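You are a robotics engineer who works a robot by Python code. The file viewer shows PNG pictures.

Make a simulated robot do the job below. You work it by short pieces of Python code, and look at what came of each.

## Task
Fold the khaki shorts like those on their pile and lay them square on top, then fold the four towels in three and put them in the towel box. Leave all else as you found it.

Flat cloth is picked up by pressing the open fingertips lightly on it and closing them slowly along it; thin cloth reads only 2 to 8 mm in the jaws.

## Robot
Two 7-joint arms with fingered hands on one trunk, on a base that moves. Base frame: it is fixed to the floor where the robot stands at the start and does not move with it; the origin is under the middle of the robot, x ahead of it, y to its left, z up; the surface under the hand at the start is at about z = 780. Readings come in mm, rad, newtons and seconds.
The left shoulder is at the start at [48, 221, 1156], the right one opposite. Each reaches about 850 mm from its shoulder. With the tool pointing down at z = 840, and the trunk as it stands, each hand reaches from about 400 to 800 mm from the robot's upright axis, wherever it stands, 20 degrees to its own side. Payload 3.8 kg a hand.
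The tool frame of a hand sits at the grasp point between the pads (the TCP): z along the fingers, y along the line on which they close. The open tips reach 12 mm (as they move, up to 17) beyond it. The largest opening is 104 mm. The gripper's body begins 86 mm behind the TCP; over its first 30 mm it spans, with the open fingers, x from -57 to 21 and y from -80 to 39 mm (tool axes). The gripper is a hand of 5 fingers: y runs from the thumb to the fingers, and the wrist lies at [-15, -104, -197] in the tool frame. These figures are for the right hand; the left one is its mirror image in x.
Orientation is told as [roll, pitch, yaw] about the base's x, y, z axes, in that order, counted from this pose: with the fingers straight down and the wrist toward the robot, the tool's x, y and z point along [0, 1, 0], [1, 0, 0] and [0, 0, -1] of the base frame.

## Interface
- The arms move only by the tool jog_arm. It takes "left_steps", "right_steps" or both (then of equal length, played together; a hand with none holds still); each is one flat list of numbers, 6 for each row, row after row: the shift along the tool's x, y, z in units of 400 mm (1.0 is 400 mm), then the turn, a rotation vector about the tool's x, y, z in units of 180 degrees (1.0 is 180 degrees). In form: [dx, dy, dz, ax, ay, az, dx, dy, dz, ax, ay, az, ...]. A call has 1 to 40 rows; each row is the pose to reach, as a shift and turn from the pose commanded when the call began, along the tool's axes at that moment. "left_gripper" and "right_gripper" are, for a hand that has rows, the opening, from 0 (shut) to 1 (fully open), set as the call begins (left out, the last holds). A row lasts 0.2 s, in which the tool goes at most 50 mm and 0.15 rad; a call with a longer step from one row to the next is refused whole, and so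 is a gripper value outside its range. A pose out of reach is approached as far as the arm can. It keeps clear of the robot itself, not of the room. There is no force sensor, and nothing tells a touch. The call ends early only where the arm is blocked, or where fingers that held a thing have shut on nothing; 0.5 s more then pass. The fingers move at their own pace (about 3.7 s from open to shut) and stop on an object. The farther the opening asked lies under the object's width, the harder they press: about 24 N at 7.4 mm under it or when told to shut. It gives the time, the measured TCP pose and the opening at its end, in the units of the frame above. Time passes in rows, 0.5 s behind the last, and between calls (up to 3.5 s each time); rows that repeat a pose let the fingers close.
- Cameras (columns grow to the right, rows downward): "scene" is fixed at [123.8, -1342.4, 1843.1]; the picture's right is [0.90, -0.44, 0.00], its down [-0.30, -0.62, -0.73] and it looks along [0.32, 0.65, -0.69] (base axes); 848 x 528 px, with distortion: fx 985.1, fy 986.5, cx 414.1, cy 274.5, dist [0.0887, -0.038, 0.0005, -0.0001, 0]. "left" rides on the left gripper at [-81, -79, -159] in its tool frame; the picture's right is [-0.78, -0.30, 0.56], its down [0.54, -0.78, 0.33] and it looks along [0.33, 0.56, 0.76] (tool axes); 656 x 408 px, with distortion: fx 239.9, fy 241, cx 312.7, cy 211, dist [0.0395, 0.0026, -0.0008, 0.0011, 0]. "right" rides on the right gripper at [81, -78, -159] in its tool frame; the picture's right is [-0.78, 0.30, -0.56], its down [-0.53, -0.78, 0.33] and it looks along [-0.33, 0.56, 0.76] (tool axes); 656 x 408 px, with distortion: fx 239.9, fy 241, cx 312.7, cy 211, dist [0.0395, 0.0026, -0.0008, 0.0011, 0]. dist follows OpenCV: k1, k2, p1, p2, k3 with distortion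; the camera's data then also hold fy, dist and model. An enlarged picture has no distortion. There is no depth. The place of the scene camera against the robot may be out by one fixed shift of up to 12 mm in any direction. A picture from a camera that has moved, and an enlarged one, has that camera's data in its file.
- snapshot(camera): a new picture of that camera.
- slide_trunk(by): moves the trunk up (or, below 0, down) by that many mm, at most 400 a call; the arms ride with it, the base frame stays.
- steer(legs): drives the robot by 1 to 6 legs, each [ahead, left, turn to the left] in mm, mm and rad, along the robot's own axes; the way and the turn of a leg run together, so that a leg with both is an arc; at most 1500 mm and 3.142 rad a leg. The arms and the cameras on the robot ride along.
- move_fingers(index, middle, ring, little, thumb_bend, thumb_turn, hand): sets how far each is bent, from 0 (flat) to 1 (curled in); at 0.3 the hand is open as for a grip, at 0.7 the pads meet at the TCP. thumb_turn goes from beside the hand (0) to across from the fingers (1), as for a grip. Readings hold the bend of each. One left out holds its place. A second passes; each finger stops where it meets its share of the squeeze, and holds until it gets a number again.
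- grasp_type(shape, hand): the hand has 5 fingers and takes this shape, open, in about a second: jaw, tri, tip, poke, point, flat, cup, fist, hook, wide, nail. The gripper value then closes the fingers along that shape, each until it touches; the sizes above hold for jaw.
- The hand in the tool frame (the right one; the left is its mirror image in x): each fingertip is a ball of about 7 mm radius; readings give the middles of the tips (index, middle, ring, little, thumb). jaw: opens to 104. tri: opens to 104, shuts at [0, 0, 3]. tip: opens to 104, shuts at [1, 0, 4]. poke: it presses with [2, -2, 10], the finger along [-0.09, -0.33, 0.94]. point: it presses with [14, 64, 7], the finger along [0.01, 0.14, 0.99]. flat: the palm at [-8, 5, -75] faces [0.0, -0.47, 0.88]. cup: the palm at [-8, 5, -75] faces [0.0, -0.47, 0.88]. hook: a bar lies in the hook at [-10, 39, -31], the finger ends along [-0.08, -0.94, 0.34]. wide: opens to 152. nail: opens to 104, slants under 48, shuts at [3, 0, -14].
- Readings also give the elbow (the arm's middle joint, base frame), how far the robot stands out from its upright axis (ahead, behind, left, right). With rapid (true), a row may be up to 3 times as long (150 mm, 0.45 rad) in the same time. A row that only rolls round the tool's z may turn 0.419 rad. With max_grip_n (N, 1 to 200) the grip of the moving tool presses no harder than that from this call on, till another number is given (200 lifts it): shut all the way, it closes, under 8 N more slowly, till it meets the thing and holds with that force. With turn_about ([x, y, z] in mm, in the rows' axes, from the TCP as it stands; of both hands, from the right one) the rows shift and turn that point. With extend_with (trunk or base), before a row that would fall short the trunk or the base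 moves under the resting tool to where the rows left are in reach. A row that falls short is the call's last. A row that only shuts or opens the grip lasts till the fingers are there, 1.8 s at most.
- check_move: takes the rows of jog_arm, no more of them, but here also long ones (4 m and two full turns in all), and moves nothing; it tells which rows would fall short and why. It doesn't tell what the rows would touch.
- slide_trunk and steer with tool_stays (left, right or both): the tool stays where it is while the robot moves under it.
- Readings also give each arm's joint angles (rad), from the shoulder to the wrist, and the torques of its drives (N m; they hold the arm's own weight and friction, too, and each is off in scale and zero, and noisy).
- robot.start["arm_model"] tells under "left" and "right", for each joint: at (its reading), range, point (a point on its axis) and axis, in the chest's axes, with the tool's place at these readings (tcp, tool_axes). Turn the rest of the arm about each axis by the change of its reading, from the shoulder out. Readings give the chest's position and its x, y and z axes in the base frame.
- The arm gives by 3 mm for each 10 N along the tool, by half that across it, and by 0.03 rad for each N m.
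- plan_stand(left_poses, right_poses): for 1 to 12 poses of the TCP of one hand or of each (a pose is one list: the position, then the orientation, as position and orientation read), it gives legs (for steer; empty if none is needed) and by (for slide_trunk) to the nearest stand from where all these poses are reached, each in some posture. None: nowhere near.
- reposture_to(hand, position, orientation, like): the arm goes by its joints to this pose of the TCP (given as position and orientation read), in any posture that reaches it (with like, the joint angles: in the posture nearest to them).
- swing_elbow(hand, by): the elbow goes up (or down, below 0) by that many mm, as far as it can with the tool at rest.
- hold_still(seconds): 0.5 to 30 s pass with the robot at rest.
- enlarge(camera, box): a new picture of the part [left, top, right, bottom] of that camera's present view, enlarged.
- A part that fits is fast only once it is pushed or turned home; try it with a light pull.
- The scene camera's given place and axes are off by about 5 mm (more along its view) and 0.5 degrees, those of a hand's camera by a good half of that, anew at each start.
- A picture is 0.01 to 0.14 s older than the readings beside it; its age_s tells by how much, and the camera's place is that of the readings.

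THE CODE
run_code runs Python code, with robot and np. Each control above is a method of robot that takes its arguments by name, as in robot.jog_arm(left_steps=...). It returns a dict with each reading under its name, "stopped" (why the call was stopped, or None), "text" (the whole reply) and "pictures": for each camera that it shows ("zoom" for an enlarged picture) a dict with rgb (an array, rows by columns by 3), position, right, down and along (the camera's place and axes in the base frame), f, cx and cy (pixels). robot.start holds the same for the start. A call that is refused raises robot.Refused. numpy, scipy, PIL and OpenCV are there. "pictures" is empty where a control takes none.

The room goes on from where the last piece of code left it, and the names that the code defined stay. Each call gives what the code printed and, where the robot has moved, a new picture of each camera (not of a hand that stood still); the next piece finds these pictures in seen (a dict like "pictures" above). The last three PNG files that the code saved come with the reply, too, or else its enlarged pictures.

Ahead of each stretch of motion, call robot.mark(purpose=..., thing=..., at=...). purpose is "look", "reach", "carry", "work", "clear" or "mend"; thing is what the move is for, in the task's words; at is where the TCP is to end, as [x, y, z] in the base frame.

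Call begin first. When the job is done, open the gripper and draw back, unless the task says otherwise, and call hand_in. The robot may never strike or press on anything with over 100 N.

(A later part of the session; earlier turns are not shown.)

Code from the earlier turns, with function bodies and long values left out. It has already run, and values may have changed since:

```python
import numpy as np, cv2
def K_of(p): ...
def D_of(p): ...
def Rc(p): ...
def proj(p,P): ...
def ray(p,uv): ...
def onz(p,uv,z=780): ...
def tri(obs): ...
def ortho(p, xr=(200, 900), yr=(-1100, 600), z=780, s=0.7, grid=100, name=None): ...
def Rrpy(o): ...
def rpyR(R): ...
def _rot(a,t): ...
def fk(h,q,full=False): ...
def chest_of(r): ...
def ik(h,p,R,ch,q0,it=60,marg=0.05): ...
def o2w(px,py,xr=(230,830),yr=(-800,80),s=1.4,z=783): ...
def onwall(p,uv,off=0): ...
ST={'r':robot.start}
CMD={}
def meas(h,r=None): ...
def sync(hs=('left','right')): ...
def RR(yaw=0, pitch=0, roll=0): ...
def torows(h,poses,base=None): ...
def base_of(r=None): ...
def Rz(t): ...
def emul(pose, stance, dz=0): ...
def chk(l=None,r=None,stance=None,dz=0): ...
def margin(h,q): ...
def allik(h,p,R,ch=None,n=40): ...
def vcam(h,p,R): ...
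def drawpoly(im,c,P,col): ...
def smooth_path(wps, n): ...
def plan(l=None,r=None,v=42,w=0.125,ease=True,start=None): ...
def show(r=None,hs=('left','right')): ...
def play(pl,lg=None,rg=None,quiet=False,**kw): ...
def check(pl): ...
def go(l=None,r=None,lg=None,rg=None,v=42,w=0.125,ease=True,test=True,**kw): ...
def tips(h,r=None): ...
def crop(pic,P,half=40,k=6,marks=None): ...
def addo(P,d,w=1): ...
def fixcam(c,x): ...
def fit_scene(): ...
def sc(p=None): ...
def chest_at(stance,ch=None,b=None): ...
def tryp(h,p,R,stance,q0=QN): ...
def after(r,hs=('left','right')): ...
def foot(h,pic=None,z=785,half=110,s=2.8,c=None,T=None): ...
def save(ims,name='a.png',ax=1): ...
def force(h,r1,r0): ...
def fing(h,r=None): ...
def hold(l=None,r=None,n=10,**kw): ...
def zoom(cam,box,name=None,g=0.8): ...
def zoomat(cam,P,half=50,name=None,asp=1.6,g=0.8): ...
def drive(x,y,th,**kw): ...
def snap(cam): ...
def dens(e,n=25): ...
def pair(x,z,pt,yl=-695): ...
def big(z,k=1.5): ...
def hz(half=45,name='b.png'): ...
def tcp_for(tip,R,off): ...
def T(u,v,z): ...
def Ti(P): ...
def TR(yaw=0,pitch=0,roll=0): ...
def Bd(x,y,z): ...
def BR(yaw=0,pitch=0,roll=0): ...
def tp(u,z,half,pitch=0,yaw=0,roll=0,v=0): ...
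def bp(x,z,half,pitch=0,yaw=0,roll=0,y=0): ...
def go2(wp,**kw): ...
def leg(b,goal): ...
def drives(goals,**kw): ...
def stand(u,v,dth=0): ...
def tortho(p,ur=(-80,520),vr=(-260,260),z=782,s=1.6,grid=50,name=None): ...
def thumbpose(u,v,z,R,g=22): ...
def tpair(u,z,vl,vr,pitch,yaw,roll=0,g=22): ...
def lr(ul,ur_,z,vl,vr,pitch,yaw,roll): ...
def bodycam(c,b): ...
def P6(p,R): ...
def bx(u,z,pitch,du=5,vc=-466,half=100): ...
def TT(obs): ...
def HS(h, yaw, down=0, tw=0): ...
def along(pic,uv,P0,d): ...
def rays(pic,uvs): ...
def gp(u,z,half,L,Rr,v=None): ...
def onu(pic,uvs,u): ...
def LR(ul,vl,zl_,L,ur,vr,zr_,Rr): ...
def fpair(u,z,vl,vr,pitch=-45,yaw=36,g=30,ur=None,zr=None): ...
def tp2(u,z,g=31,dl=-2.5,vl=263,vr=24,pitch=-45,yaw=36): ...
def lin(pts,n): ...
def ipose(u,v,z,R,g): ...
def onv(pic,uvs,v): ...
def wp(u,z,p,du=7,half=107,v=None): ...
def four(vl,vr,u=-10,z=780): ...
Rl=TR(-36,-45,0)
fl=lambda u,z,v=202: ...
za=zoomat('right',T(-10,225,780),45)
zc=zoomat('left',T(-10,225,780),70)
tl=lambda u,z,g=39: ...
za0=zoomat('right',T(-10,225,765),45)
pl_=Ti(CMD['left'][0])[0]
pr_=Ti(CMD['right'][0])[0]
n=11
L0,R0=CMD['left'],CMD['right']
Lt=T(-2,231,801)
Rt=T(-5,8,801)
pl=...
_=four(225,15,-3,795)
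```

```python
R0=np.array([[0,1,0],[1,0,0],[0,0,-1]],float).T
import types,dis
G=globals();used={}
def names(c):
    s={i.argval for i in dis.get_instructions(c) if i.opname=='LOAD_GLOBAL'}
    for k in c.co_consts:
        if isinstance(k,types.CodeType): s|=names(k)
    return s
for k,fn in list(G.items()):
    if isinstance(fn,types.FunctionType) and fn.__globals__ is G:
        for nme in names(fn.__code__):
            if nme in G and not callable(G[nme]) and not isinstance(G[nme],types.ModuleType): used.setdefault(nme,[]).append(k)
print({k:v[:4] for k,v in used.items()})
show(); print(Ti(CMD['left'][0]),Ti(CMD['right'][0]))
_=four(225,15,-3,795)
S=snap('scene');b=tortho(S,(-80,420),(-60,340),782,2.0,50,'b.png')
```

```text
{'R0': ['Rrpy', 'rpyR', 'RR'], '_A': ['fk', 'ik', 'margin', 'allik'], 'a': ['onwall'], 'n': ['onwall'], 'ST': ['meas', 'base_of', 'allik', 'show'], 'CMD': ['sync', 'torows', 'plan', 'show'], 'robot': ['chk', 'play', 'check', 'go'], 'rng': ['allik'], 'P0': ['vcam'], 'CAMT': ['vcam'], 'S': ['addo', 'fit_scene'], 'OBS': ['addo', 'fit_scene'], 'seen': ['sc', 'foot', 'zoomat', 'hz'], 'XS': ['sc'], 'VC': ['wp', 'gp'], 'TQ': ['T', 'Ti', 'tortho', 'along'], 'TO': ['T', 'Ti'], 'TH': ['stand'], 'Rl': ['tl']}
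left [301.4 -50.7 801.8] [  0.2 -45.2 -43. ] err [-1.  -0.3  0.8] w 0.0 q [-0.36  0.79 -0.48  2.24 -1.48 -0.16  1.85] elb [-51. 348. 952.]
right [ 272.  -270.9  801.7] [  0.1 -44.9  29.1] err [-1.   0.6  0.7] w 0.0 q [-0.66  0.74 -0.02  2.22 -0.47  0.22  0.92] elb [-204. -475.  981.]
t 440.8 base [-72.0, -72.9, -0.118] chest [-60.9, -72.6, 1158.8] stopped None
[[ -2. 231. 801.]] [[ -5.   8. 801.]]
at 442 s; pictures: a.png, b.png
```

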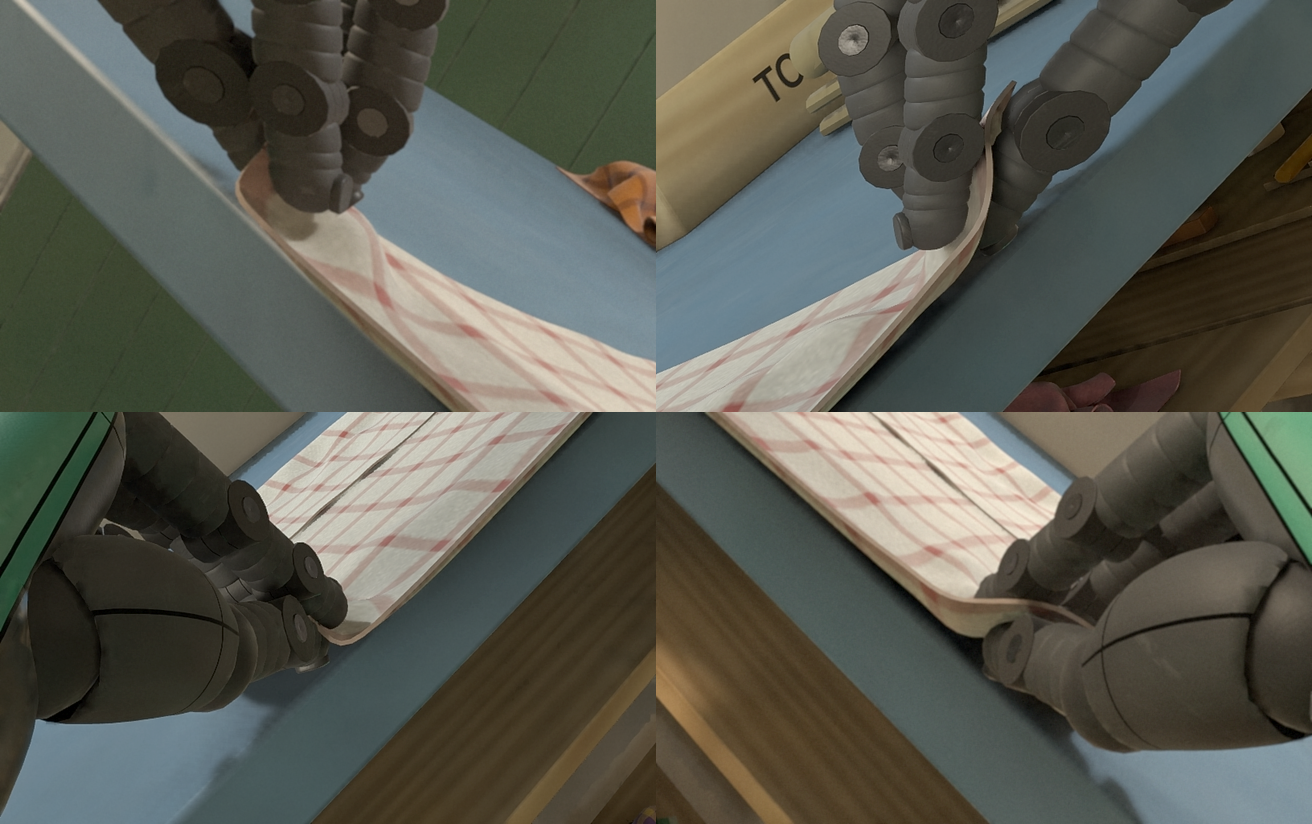

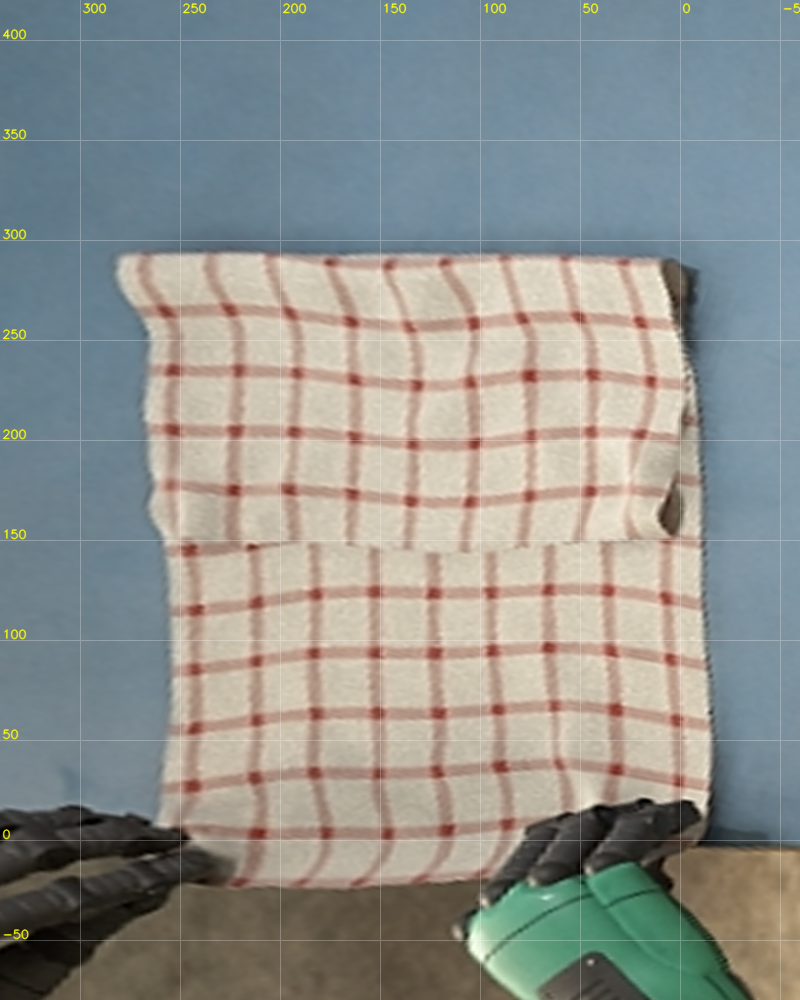

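```python
robot.mark(purpose='work',thing='white towel',at=T(252,127,812).tolist())
go2([tp(48,850,111,-34,28,8,120),tp(116,900,113,-14,16,14,122),tp(182,870,114,2,8,16,125),tp(226,831,114,12,4,16,127),tp(248,812,114,16,2,15,127)],v=28)
S_=snap('scene');b=tortho(S_,(-80,420),(-60,340),782,2.0,50,'b.png')
a_=sc(zoom('scene',[220,160,460,310],'a.png'))
```

```text
left [550.4 -71.7 813.3] [-15.1  16.1  -9.1] err [-1.4 -1.6  1.3] w 0.0 q [ 1.14  0.42 -1.03  1.22  0.96 -1.2   0.72] elb [ 256.  208. 1018.]
right [ 524.7 -295.5  812.1] [15.3 16.1 -4.5] err [-0.1  1.   0.1] w 0.0 q [ 1.03  0.53 -0.84  1.25  0.96 -1.24  0.55] elb [ 154. -449. 1005.]
t 444.7 base [-72.0, -72.9, -0.118] chest [-60.2, -72.8, 1158.7] stopped None
at 445 s; pictures: scene, right, left, b.png, a.png
```

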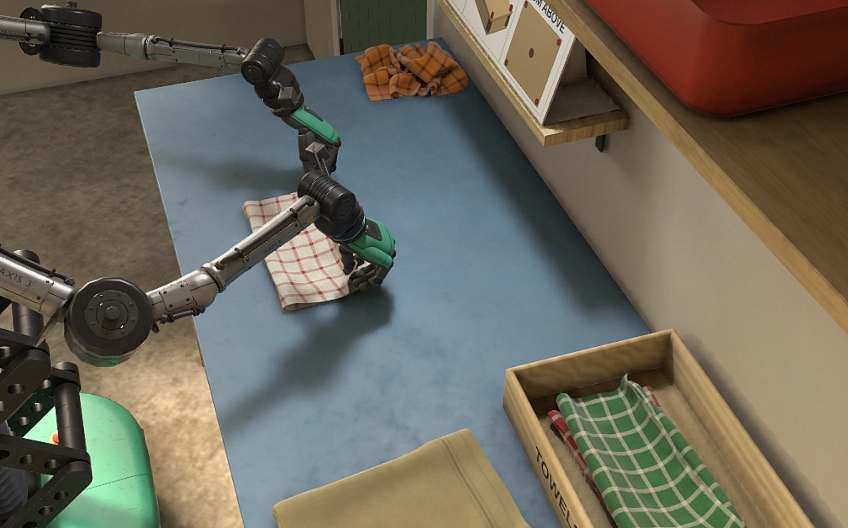

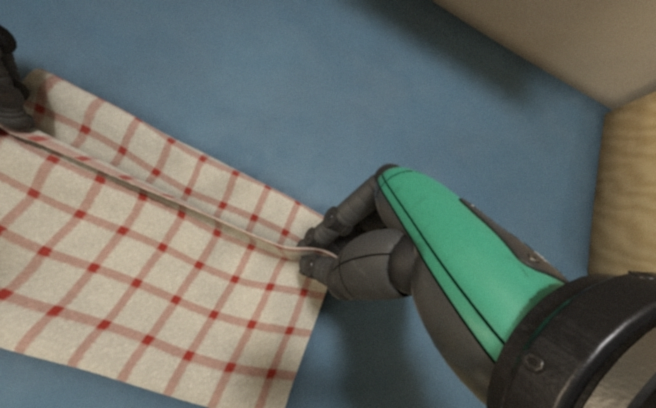

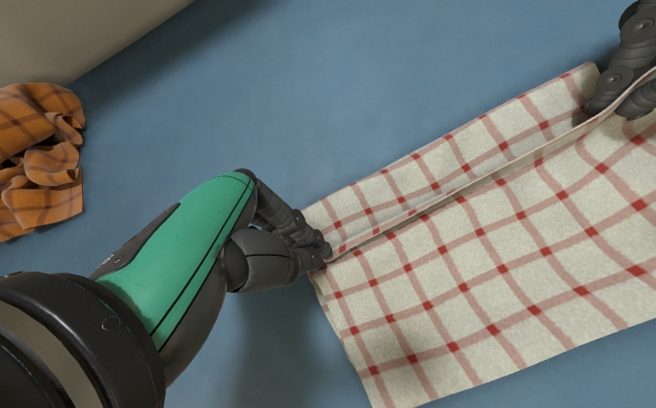

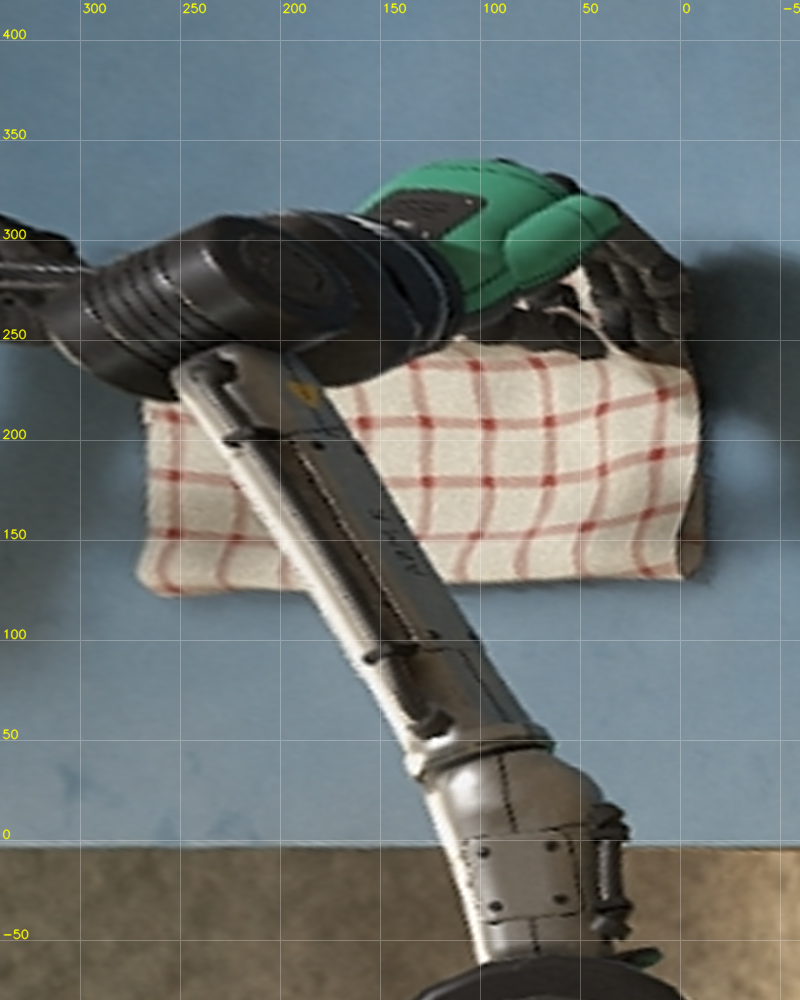

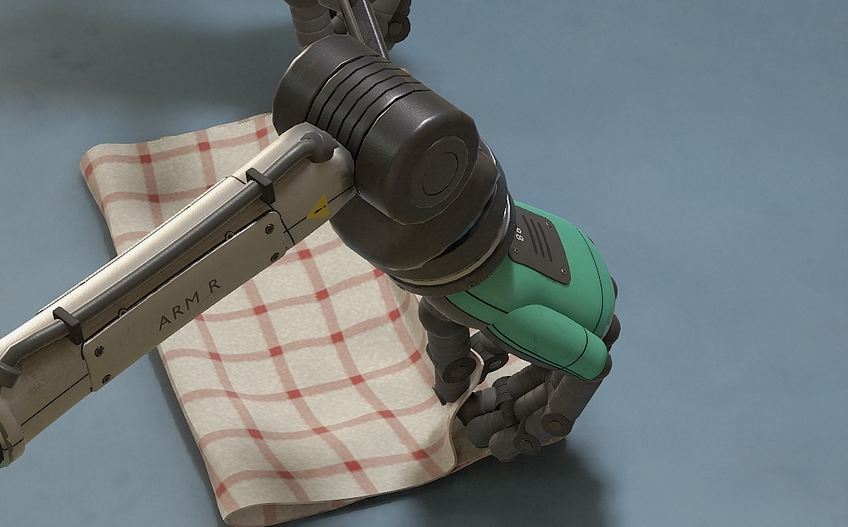

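```python
V=127
go2([lr(257,253,811,V+114,V-114,16,2,15)],v=8)
robot.mark(purpose='clear',thing='white towel',at=T(268,V,838).tolist())
e_=lr(260,256,817,V+114,V-114,12,3,13)
hold(l=e_[0],r=e_[1],n=8,lg=0.45,rg=0.45)
go2([lr(268,268,838,V+100,V-100,0,5,5)],v=14)
S_=snap('scene');b=tortho(S_,(60,380),(-60,340),784,2.0,50,'b.png')
_=four(227,27,275,790)
```

```text
left [559.3 -73.3 811.4] [-15.2  16.   -9.2] err [-1.4 -2.2  0.4] w 0.0 q [ 1.15  0.39 -1.03  1.15  0.96 -1.18  0.69] elb [ 259.  200. 1020.]
right [ 529.2 -296.1  811.1] [15.2 15.9 -4.7] err [-0.6  0.9  0.1] w 0.0 q [ 1.04  0.51 -0.84  1.22  0.96 -1.23  0.54] elb [ 157. -446. 1006.]
t 445.5 base [-72.0, -72.9, -0.118] chest [-60.7, -72.5, 1158.7] stopped None
left [562.8 -71.8 817.7] [-12.9  12.   -9.7] err [-0.9 -0.3  0.7] w 46.8 q [ 1.15  0.41 -1.04  1.22  0.9  -1.16  0.71] elb [ 257.  207. 1020.]
right [ 531.8 -298.1  817.6] [13.1 11.9 -3.7] err [-0.9 -0.7  0.6] w 47.6 q [ 1.03  0.54 -0.85  1.29  0.91 -1.2   0.55] elb [ 152. -453. 1005.]
t 447.2 base [-72.0, -72.9, -0.118] chest [-60.7, -72.6, 1158.7] stopped None
left [568.8 -86.3 838.5] [ -5.1   0.2 -12. ] err [-1.2  0.   0.5] w 46.8 q [ 1.15  0.44 -1.11  1.39  0.66 -1.13  0.82] elb [ 256.  213. 1020.]
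right [ 545.5 -285.2  839.1] [ 5.1  0.1 -2. ] err [-0.8 -0.3  1.1] w 47.6 q [ 1.02  0.57 -0.91  1.46  0.68 -1.13  0.64] elb [ 146. -459. 1003.]
t 448.2 base [-72.0, -72.9, -0.118] chest [-61.1, -72.6, 1158.7] stopped None
at 448 s; pictures: scene, right, left, b.png, a.png
```

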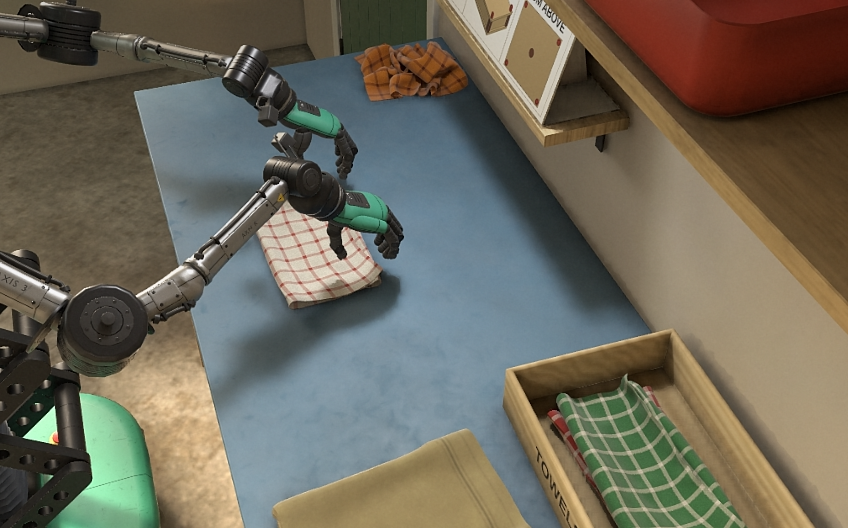

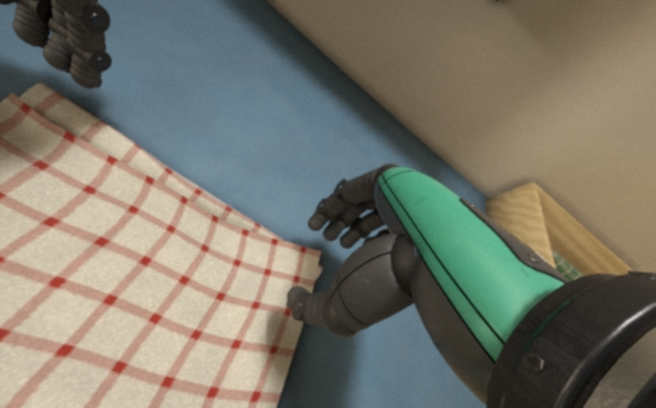

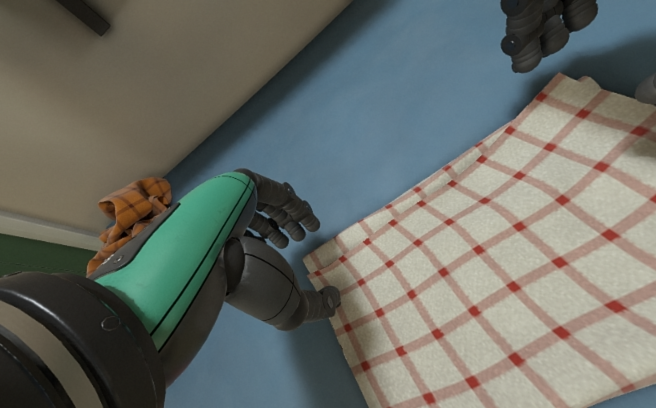

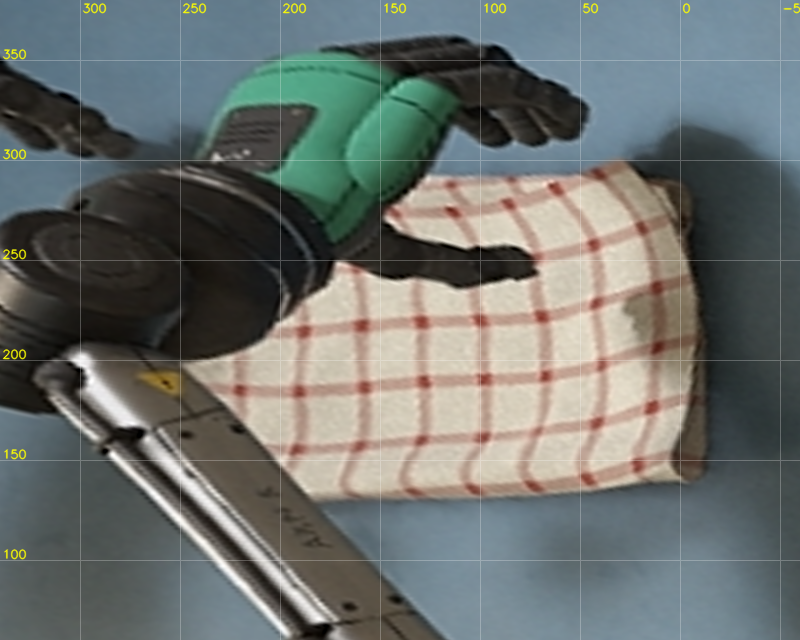

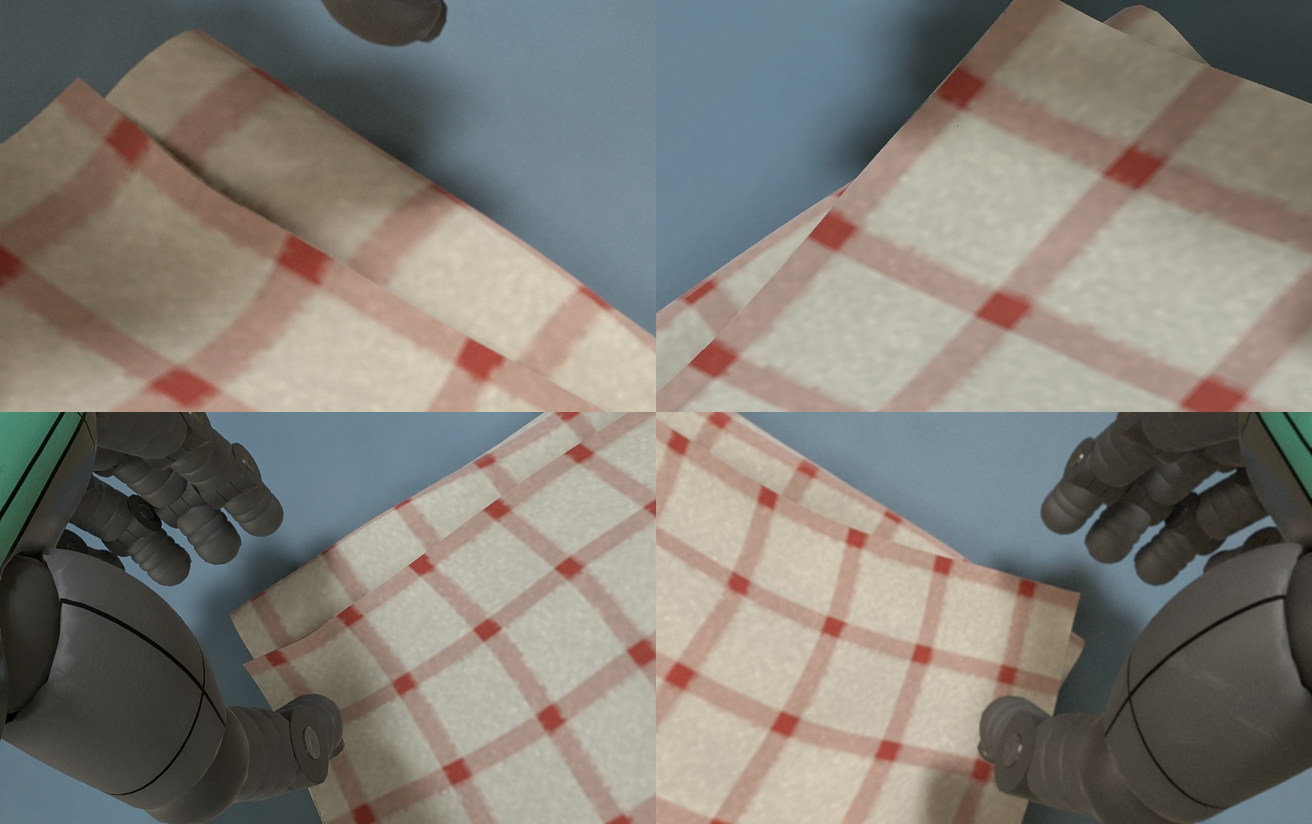

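```python
robot.mark(purpose='reach',thing='white towel',at=T(272,128,791).tolist())
V=128
r0_=ST['r']
go2([LR(274,V+100,812,(-5,0,-5),273,V-100,812,(5,0,5)),LR(273,V+100,790.5,(-5,0,-5),272,V-100,792,(5,0,5))],v=12)
for h in ('left','right'): print(h,np.round(Ti(tips(h))[[0,1,2,4]],1),force(h,ST['r'],r0_))
_=four(227,27,275,790)
```

```text
left [574.4 -86.9 797.2] [ -5.2   0.4 -12.1] err [-0.7 -1.   6.7] w 46.0 q [ 1.12  0.4  -1.15  1.28  0.64 -1.03  0.8 ] elb [ 253.  203. 1010.]
right [ 549.2 -283.9  792.8] [ 5.1 -0.2 -1.9] err [-1.2  0.5  0.8] w 47.6 q [ 0.98  0.54 -0.95  1.36  0.65 -1.02  0.64] elb [ 144. -449.  993.]
t 450.6 base [-72.0, -72.9, -0.118] chest [-62.5, -72.4, 1159.3] stopped None
left [[302.8 217.7 793.6]
 [303.  234.8 791.5]
 [306.  252.1 793.6]
 [241.6 230.5 795. ]] [-1.25301801  1.16368135 11.05167781]
right [[300.4  37.3 789.3]
 [302.2  19.9 788.1]
 [303.9   3.  788.6]
 [238.2  25.9 789.9]] [ 1.34417376 -0.02727615 -0.90013012]
at 451 s; pictures: scene, right, left, a.png
```

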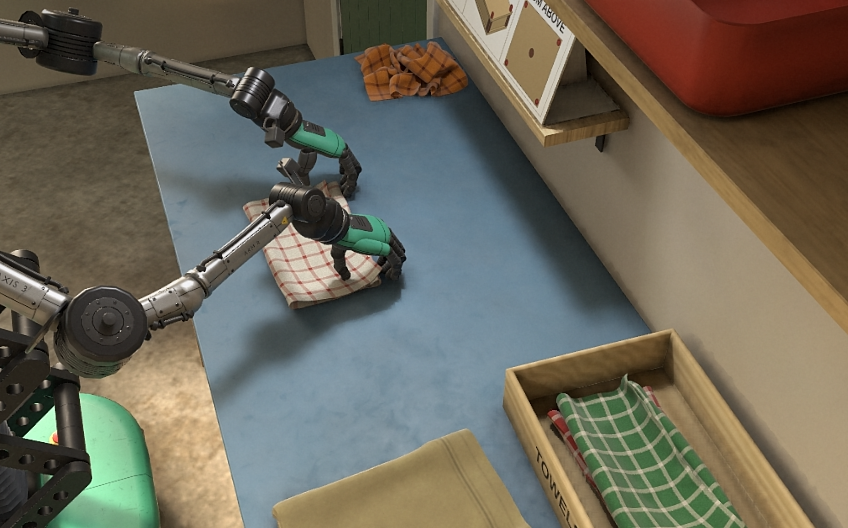

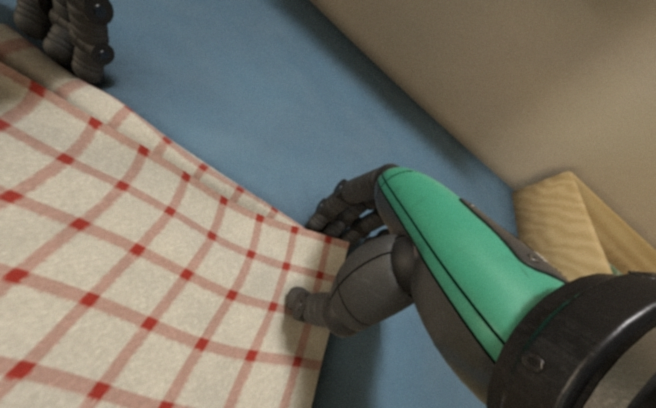

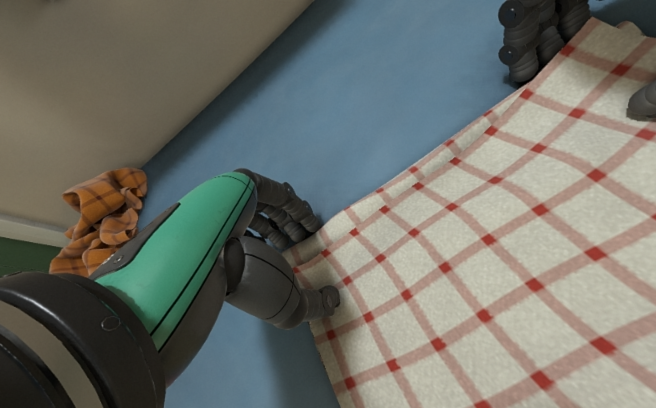

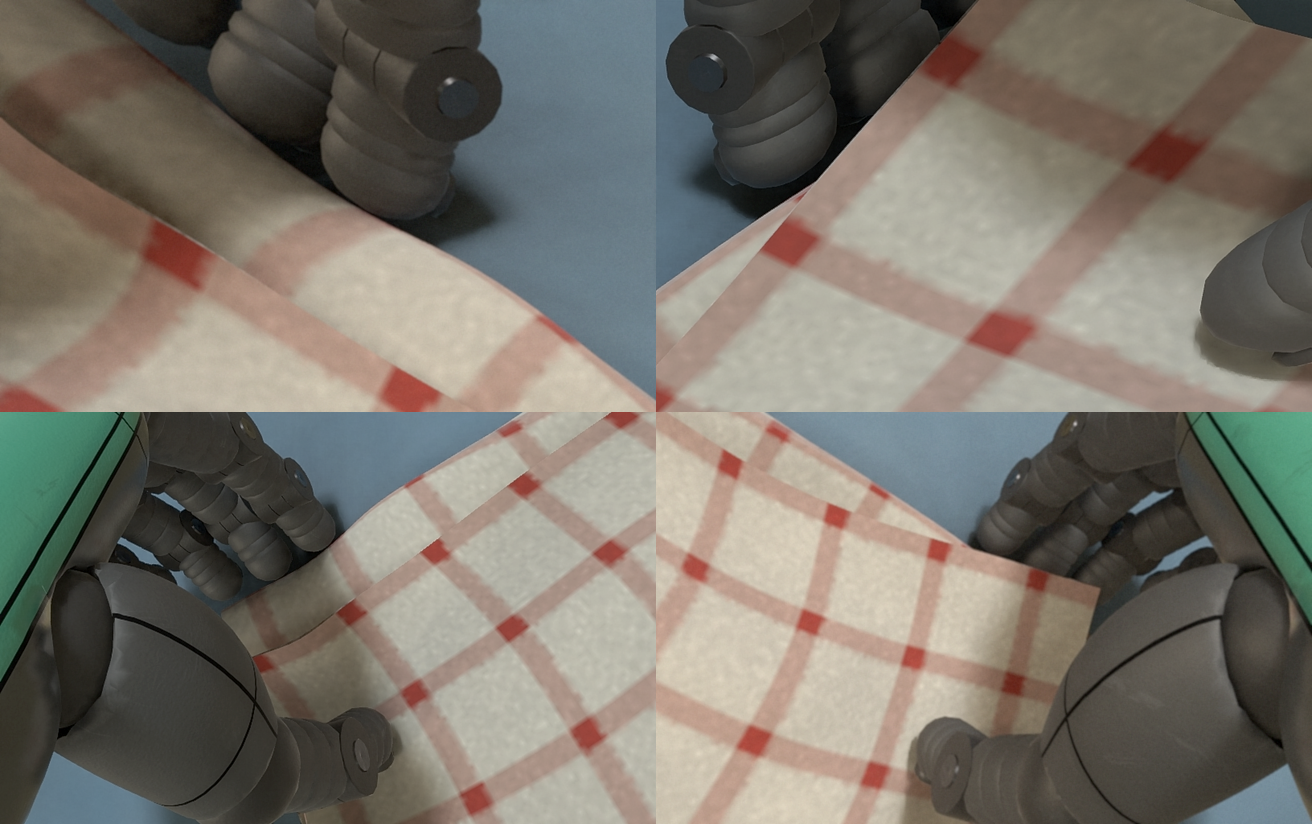

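```python
e_=LR(273,V+100,795,(-5,0,-5),272,V-100,790.5,(5,0,5))
hold(l=e_[0],r=e_[1],n=9,lg=0,rg=0)
_=four(227,27,272,795)
```

```text
left [574.3 -87.1 798.2] [ -5.3   0.1 -12. ] err [-0.8 -1.2  3.2] w 0.0 q [ 1.12  0.41 -1.14  1.29  0.63 -1.03  0.81] elb [ 252.  204. 1010.]
right [ 551.1 -284.6  793.7] [ 5.2 -0.3 -1.9] err [ 0.7 -0.2  3.2] w 0.4 q [ 0.98  0.54 -0.95  1.36  0.65 -1.02  0.64] elb [ 145. -449.  993.]
t 452.9 base [-72.0, -72.9, -0.118] chest [-61.7, -72.5, 1159.3] stopped None
at 453 s; pictures: scene, right, left, a.png
```

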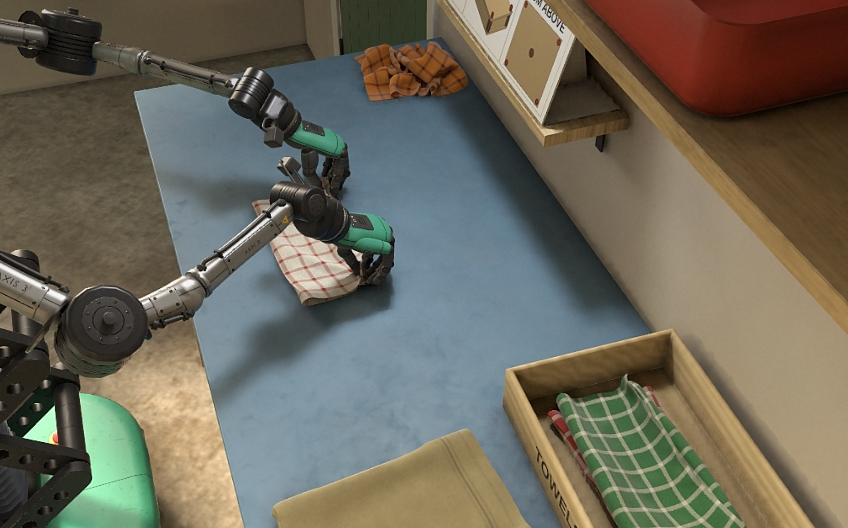

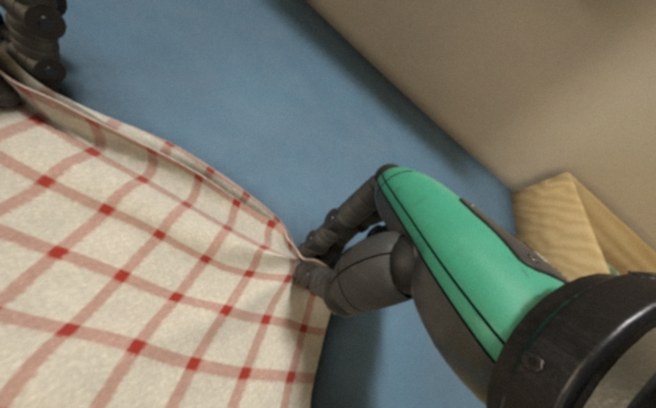

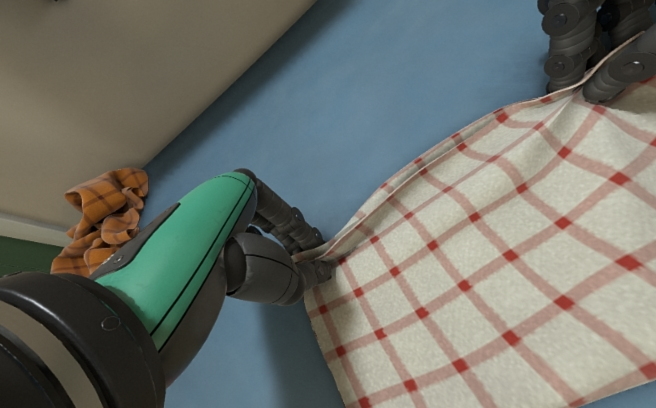

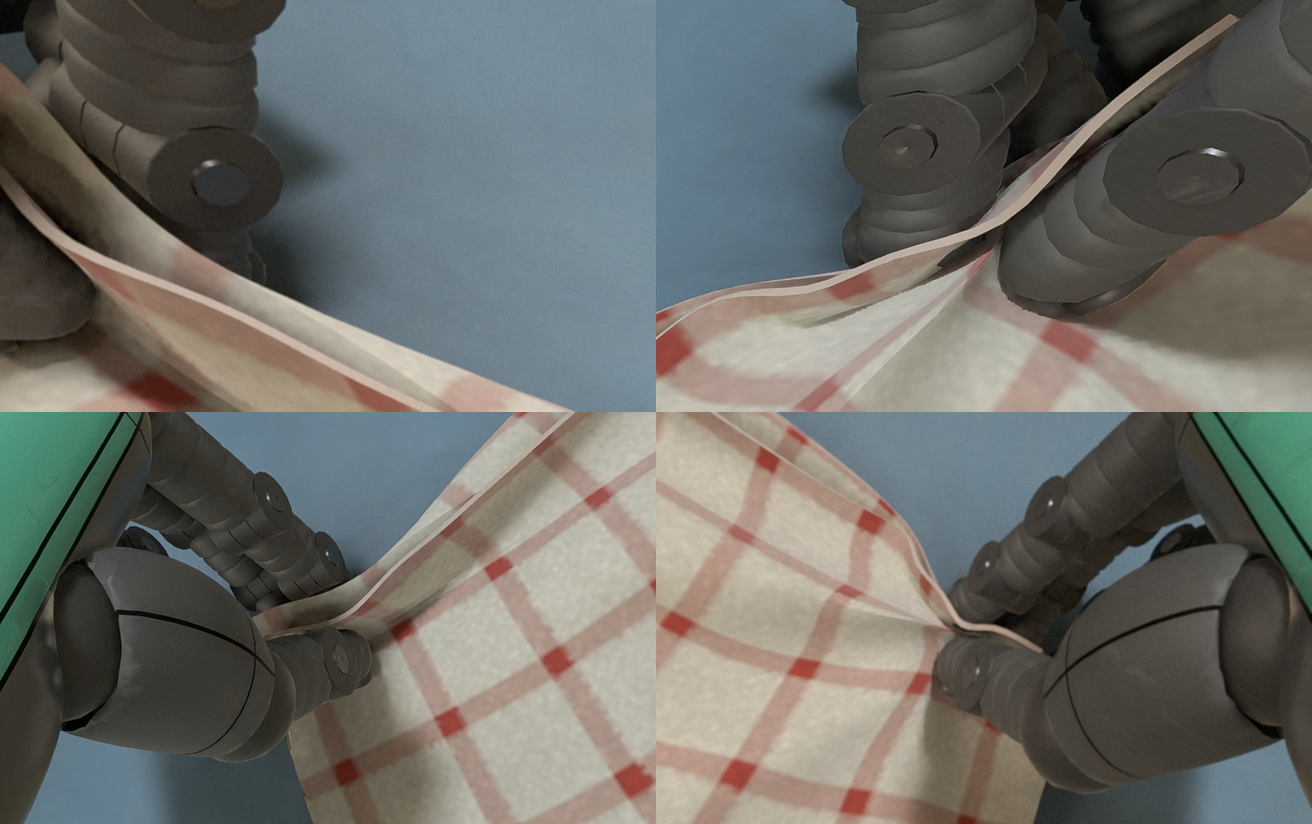

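```python
robot.mark(purpose='carry',thing='white towel',at=T(537,-466,838).tolist())
go2([lr(236,235,880,V+100,V-100,-5,5,5),lr(177,172,1000,V+100,V-100,-12,5,5)],v=30)
a_=sc(zoom('scene',[170,60,470,320],'a.png'))
```

```text
left [ 478.4  -74.3 1000.3] [ -5.  -11.9 -11.6] err [-1.4  0.3  0.3] w 0.0 q [ 1.23  0.68 -1.01  2.04  0.62 -1.45  1.05] elb [ 245.  278. 1056.]
right [ 451.6 -273.3 1000.6] [  5.1 -12.   -2.1] err [ 0.5 -0.7  0.6] w 0.0 q [ 1.02  0.85 -0.75  2.12  0.69 -1.4   0.89] elb [ 102. -521. 1038.]
t 455.8 base [-72.0, -72.9, -0.118] chest [-60.9, -72.6, 1159.1] stopped None
at 456 s; pictures: scene, right, left, a.png
```

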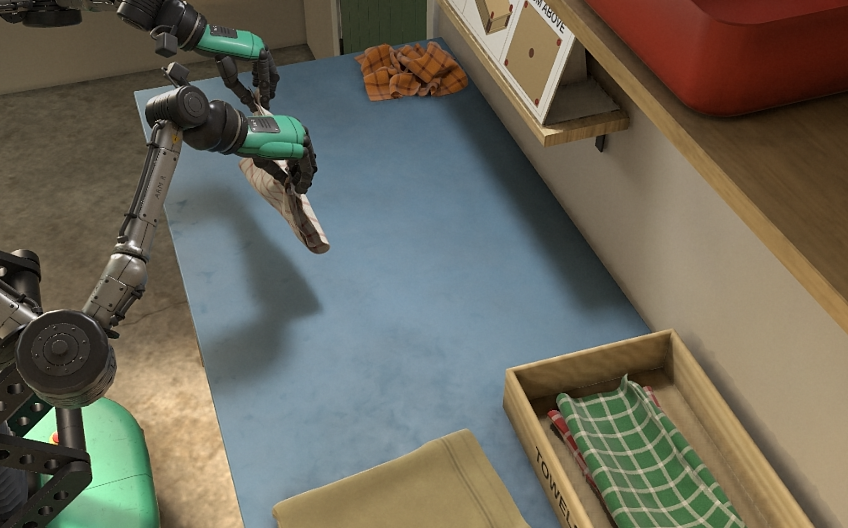

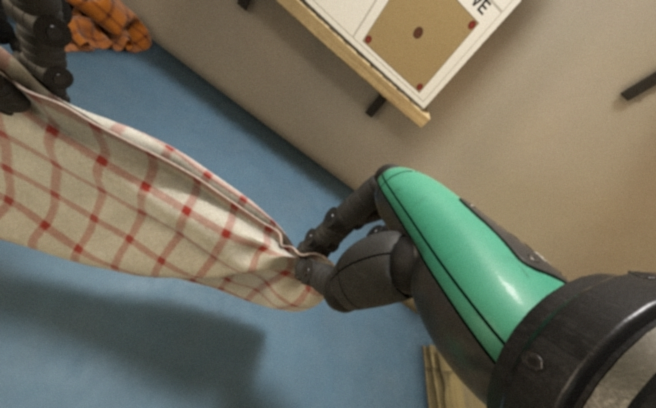

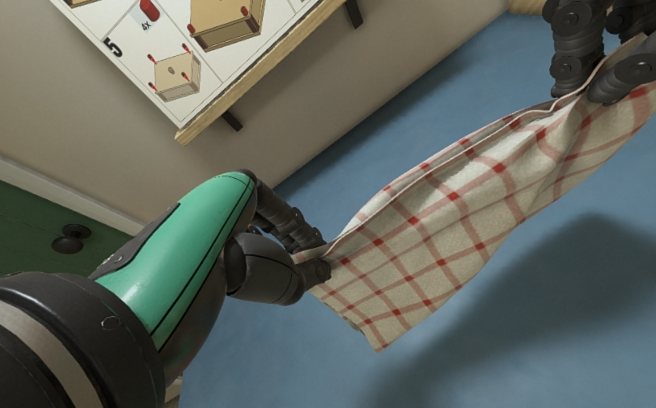

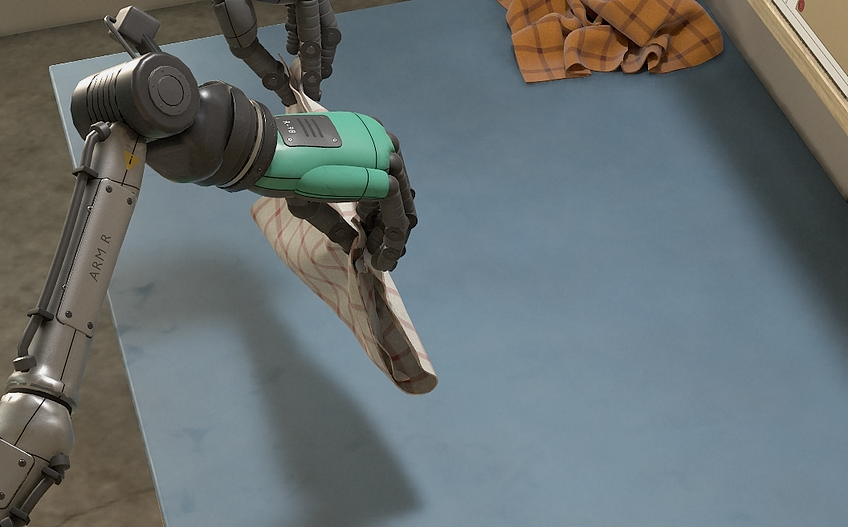

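```python
drives([stand(-208,-245,-9)]); sync()
print(Ti(CMD['left'][0]),Ti(CMD['right'][0]))
```

```text
asked [ 4.14540e+01 -4.98649e+02 -2.76000e-01] got [44.6, -493.8, -0.275] None t 459.9
[[ 343.16182623 -266.44256607 1000.        ]] [[ 308.51839555 -463.22877675  999.        ]]
at 460 s; pictures: scene, right, left
```

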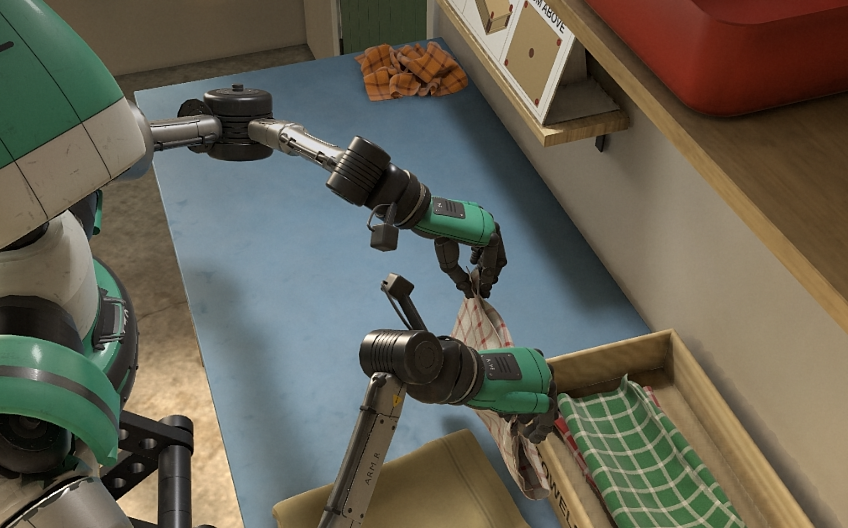

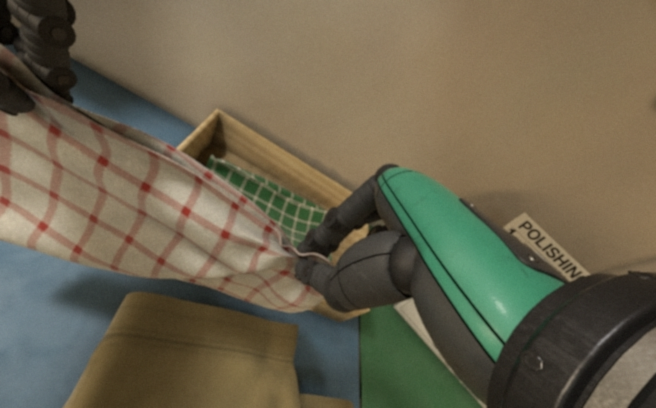

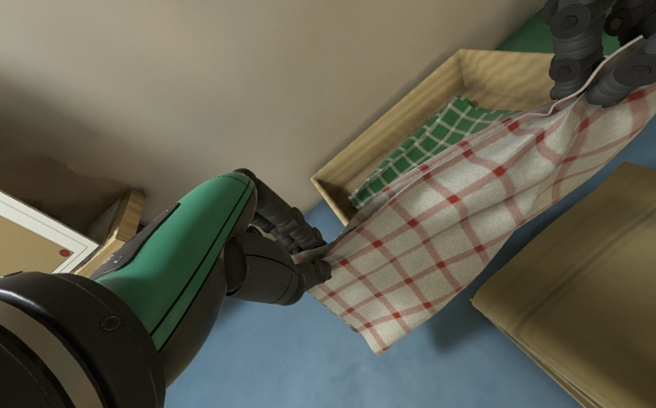

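```python
go2([bx(348,996,-13),bx(372,955,-15),bx(410,928,-17),bx(457,893,-19),bx(494,864,-20)],v=26)
a_=sc(zoom('scene',[480,320,800,520],'a.png'))
```

```text
left [ 726.3 -699.7  864.8] [ -5.3 -20.2 -11.8] err [-0.4  2.5  0.8] w 0.0 q [ 1.23  0.17 -1.25  1.11  0.18 -0.97  1.24] elb [ 410. -347. 1031.]
right [ 697.2 -897.9  865.9] [  4.9 -20.1  -1.8] err [-0.8  2.3  1.9] w 0.0 q [ 1.03  0.56 -0.77  1.11  0.93 -0.64  0.06] elb [ 202. -911. 1011.]
t 465.7 base [44.2, -494.1, -0.275] chest [52.1, -497.5, 1159.8] stopped None
at 466 s; pictures: scene, right, left, a.png
```

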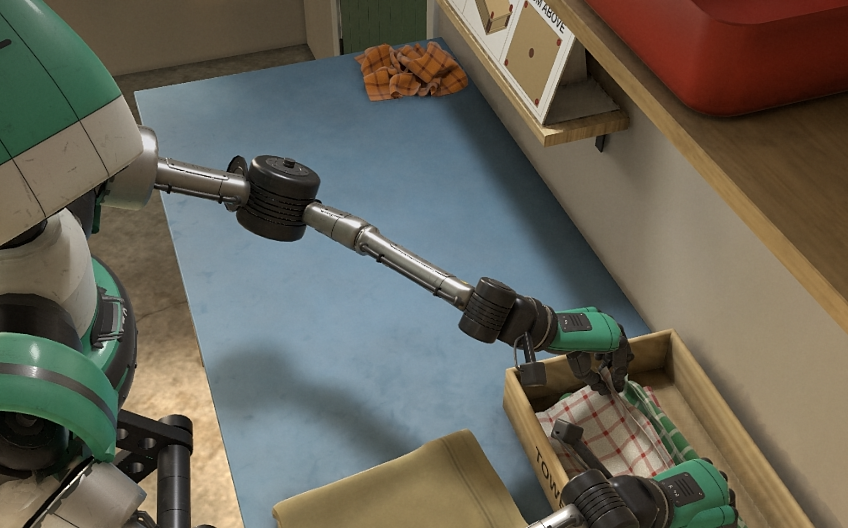

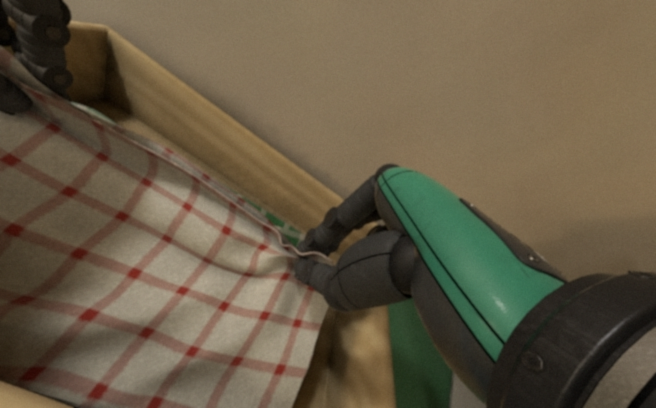

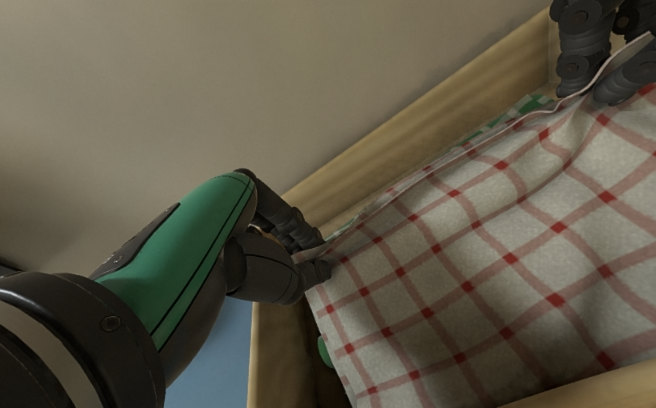

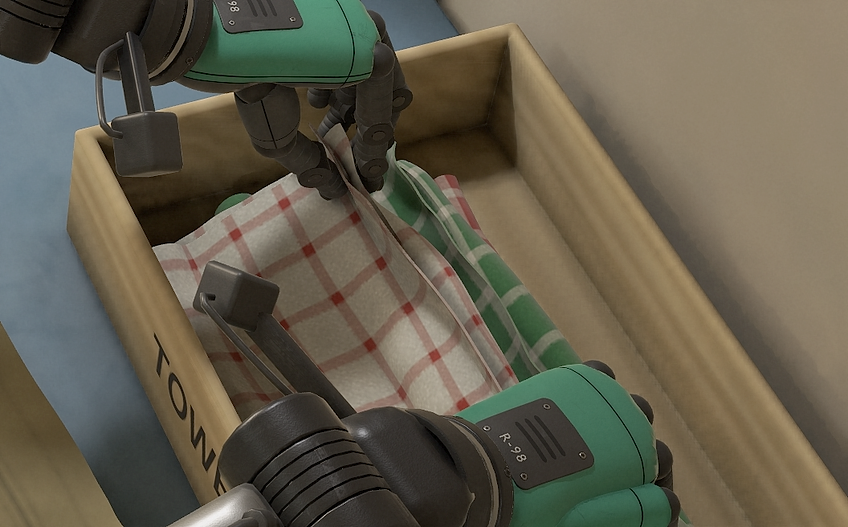

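```python
go2([bx(517,848,-18),bx(535,836,-16)],v=16)
a_=sc(zoom('scene',[480,320,800,520],'a.png'))
```

```text
left [ 767.  -704.4  837.2] [ -5.  -16.1 -12. ] err [-0.4  2.7  1.2] w 0.0 q [ 1.3  -0.03 -1.22  0.65  0.32 -0.76  1.07] elb [ 402. -402. 1049.]
right [ 738.4 -902.5  837.8] [  5.  -16.1  -1.7] err [-0.3  2.6  1.8] w 0.0 q [ 1.22  0.31 -0.77  0.58  1.11 -0.6  -0.29] elb [ 264. -857. 1041.]
t 467.1 base [44.2, -494.1, -0.275] chest [52.2, -497.5, 1159.8] stopped None
at 467 s; pictures: scene, right, left, a.png
```

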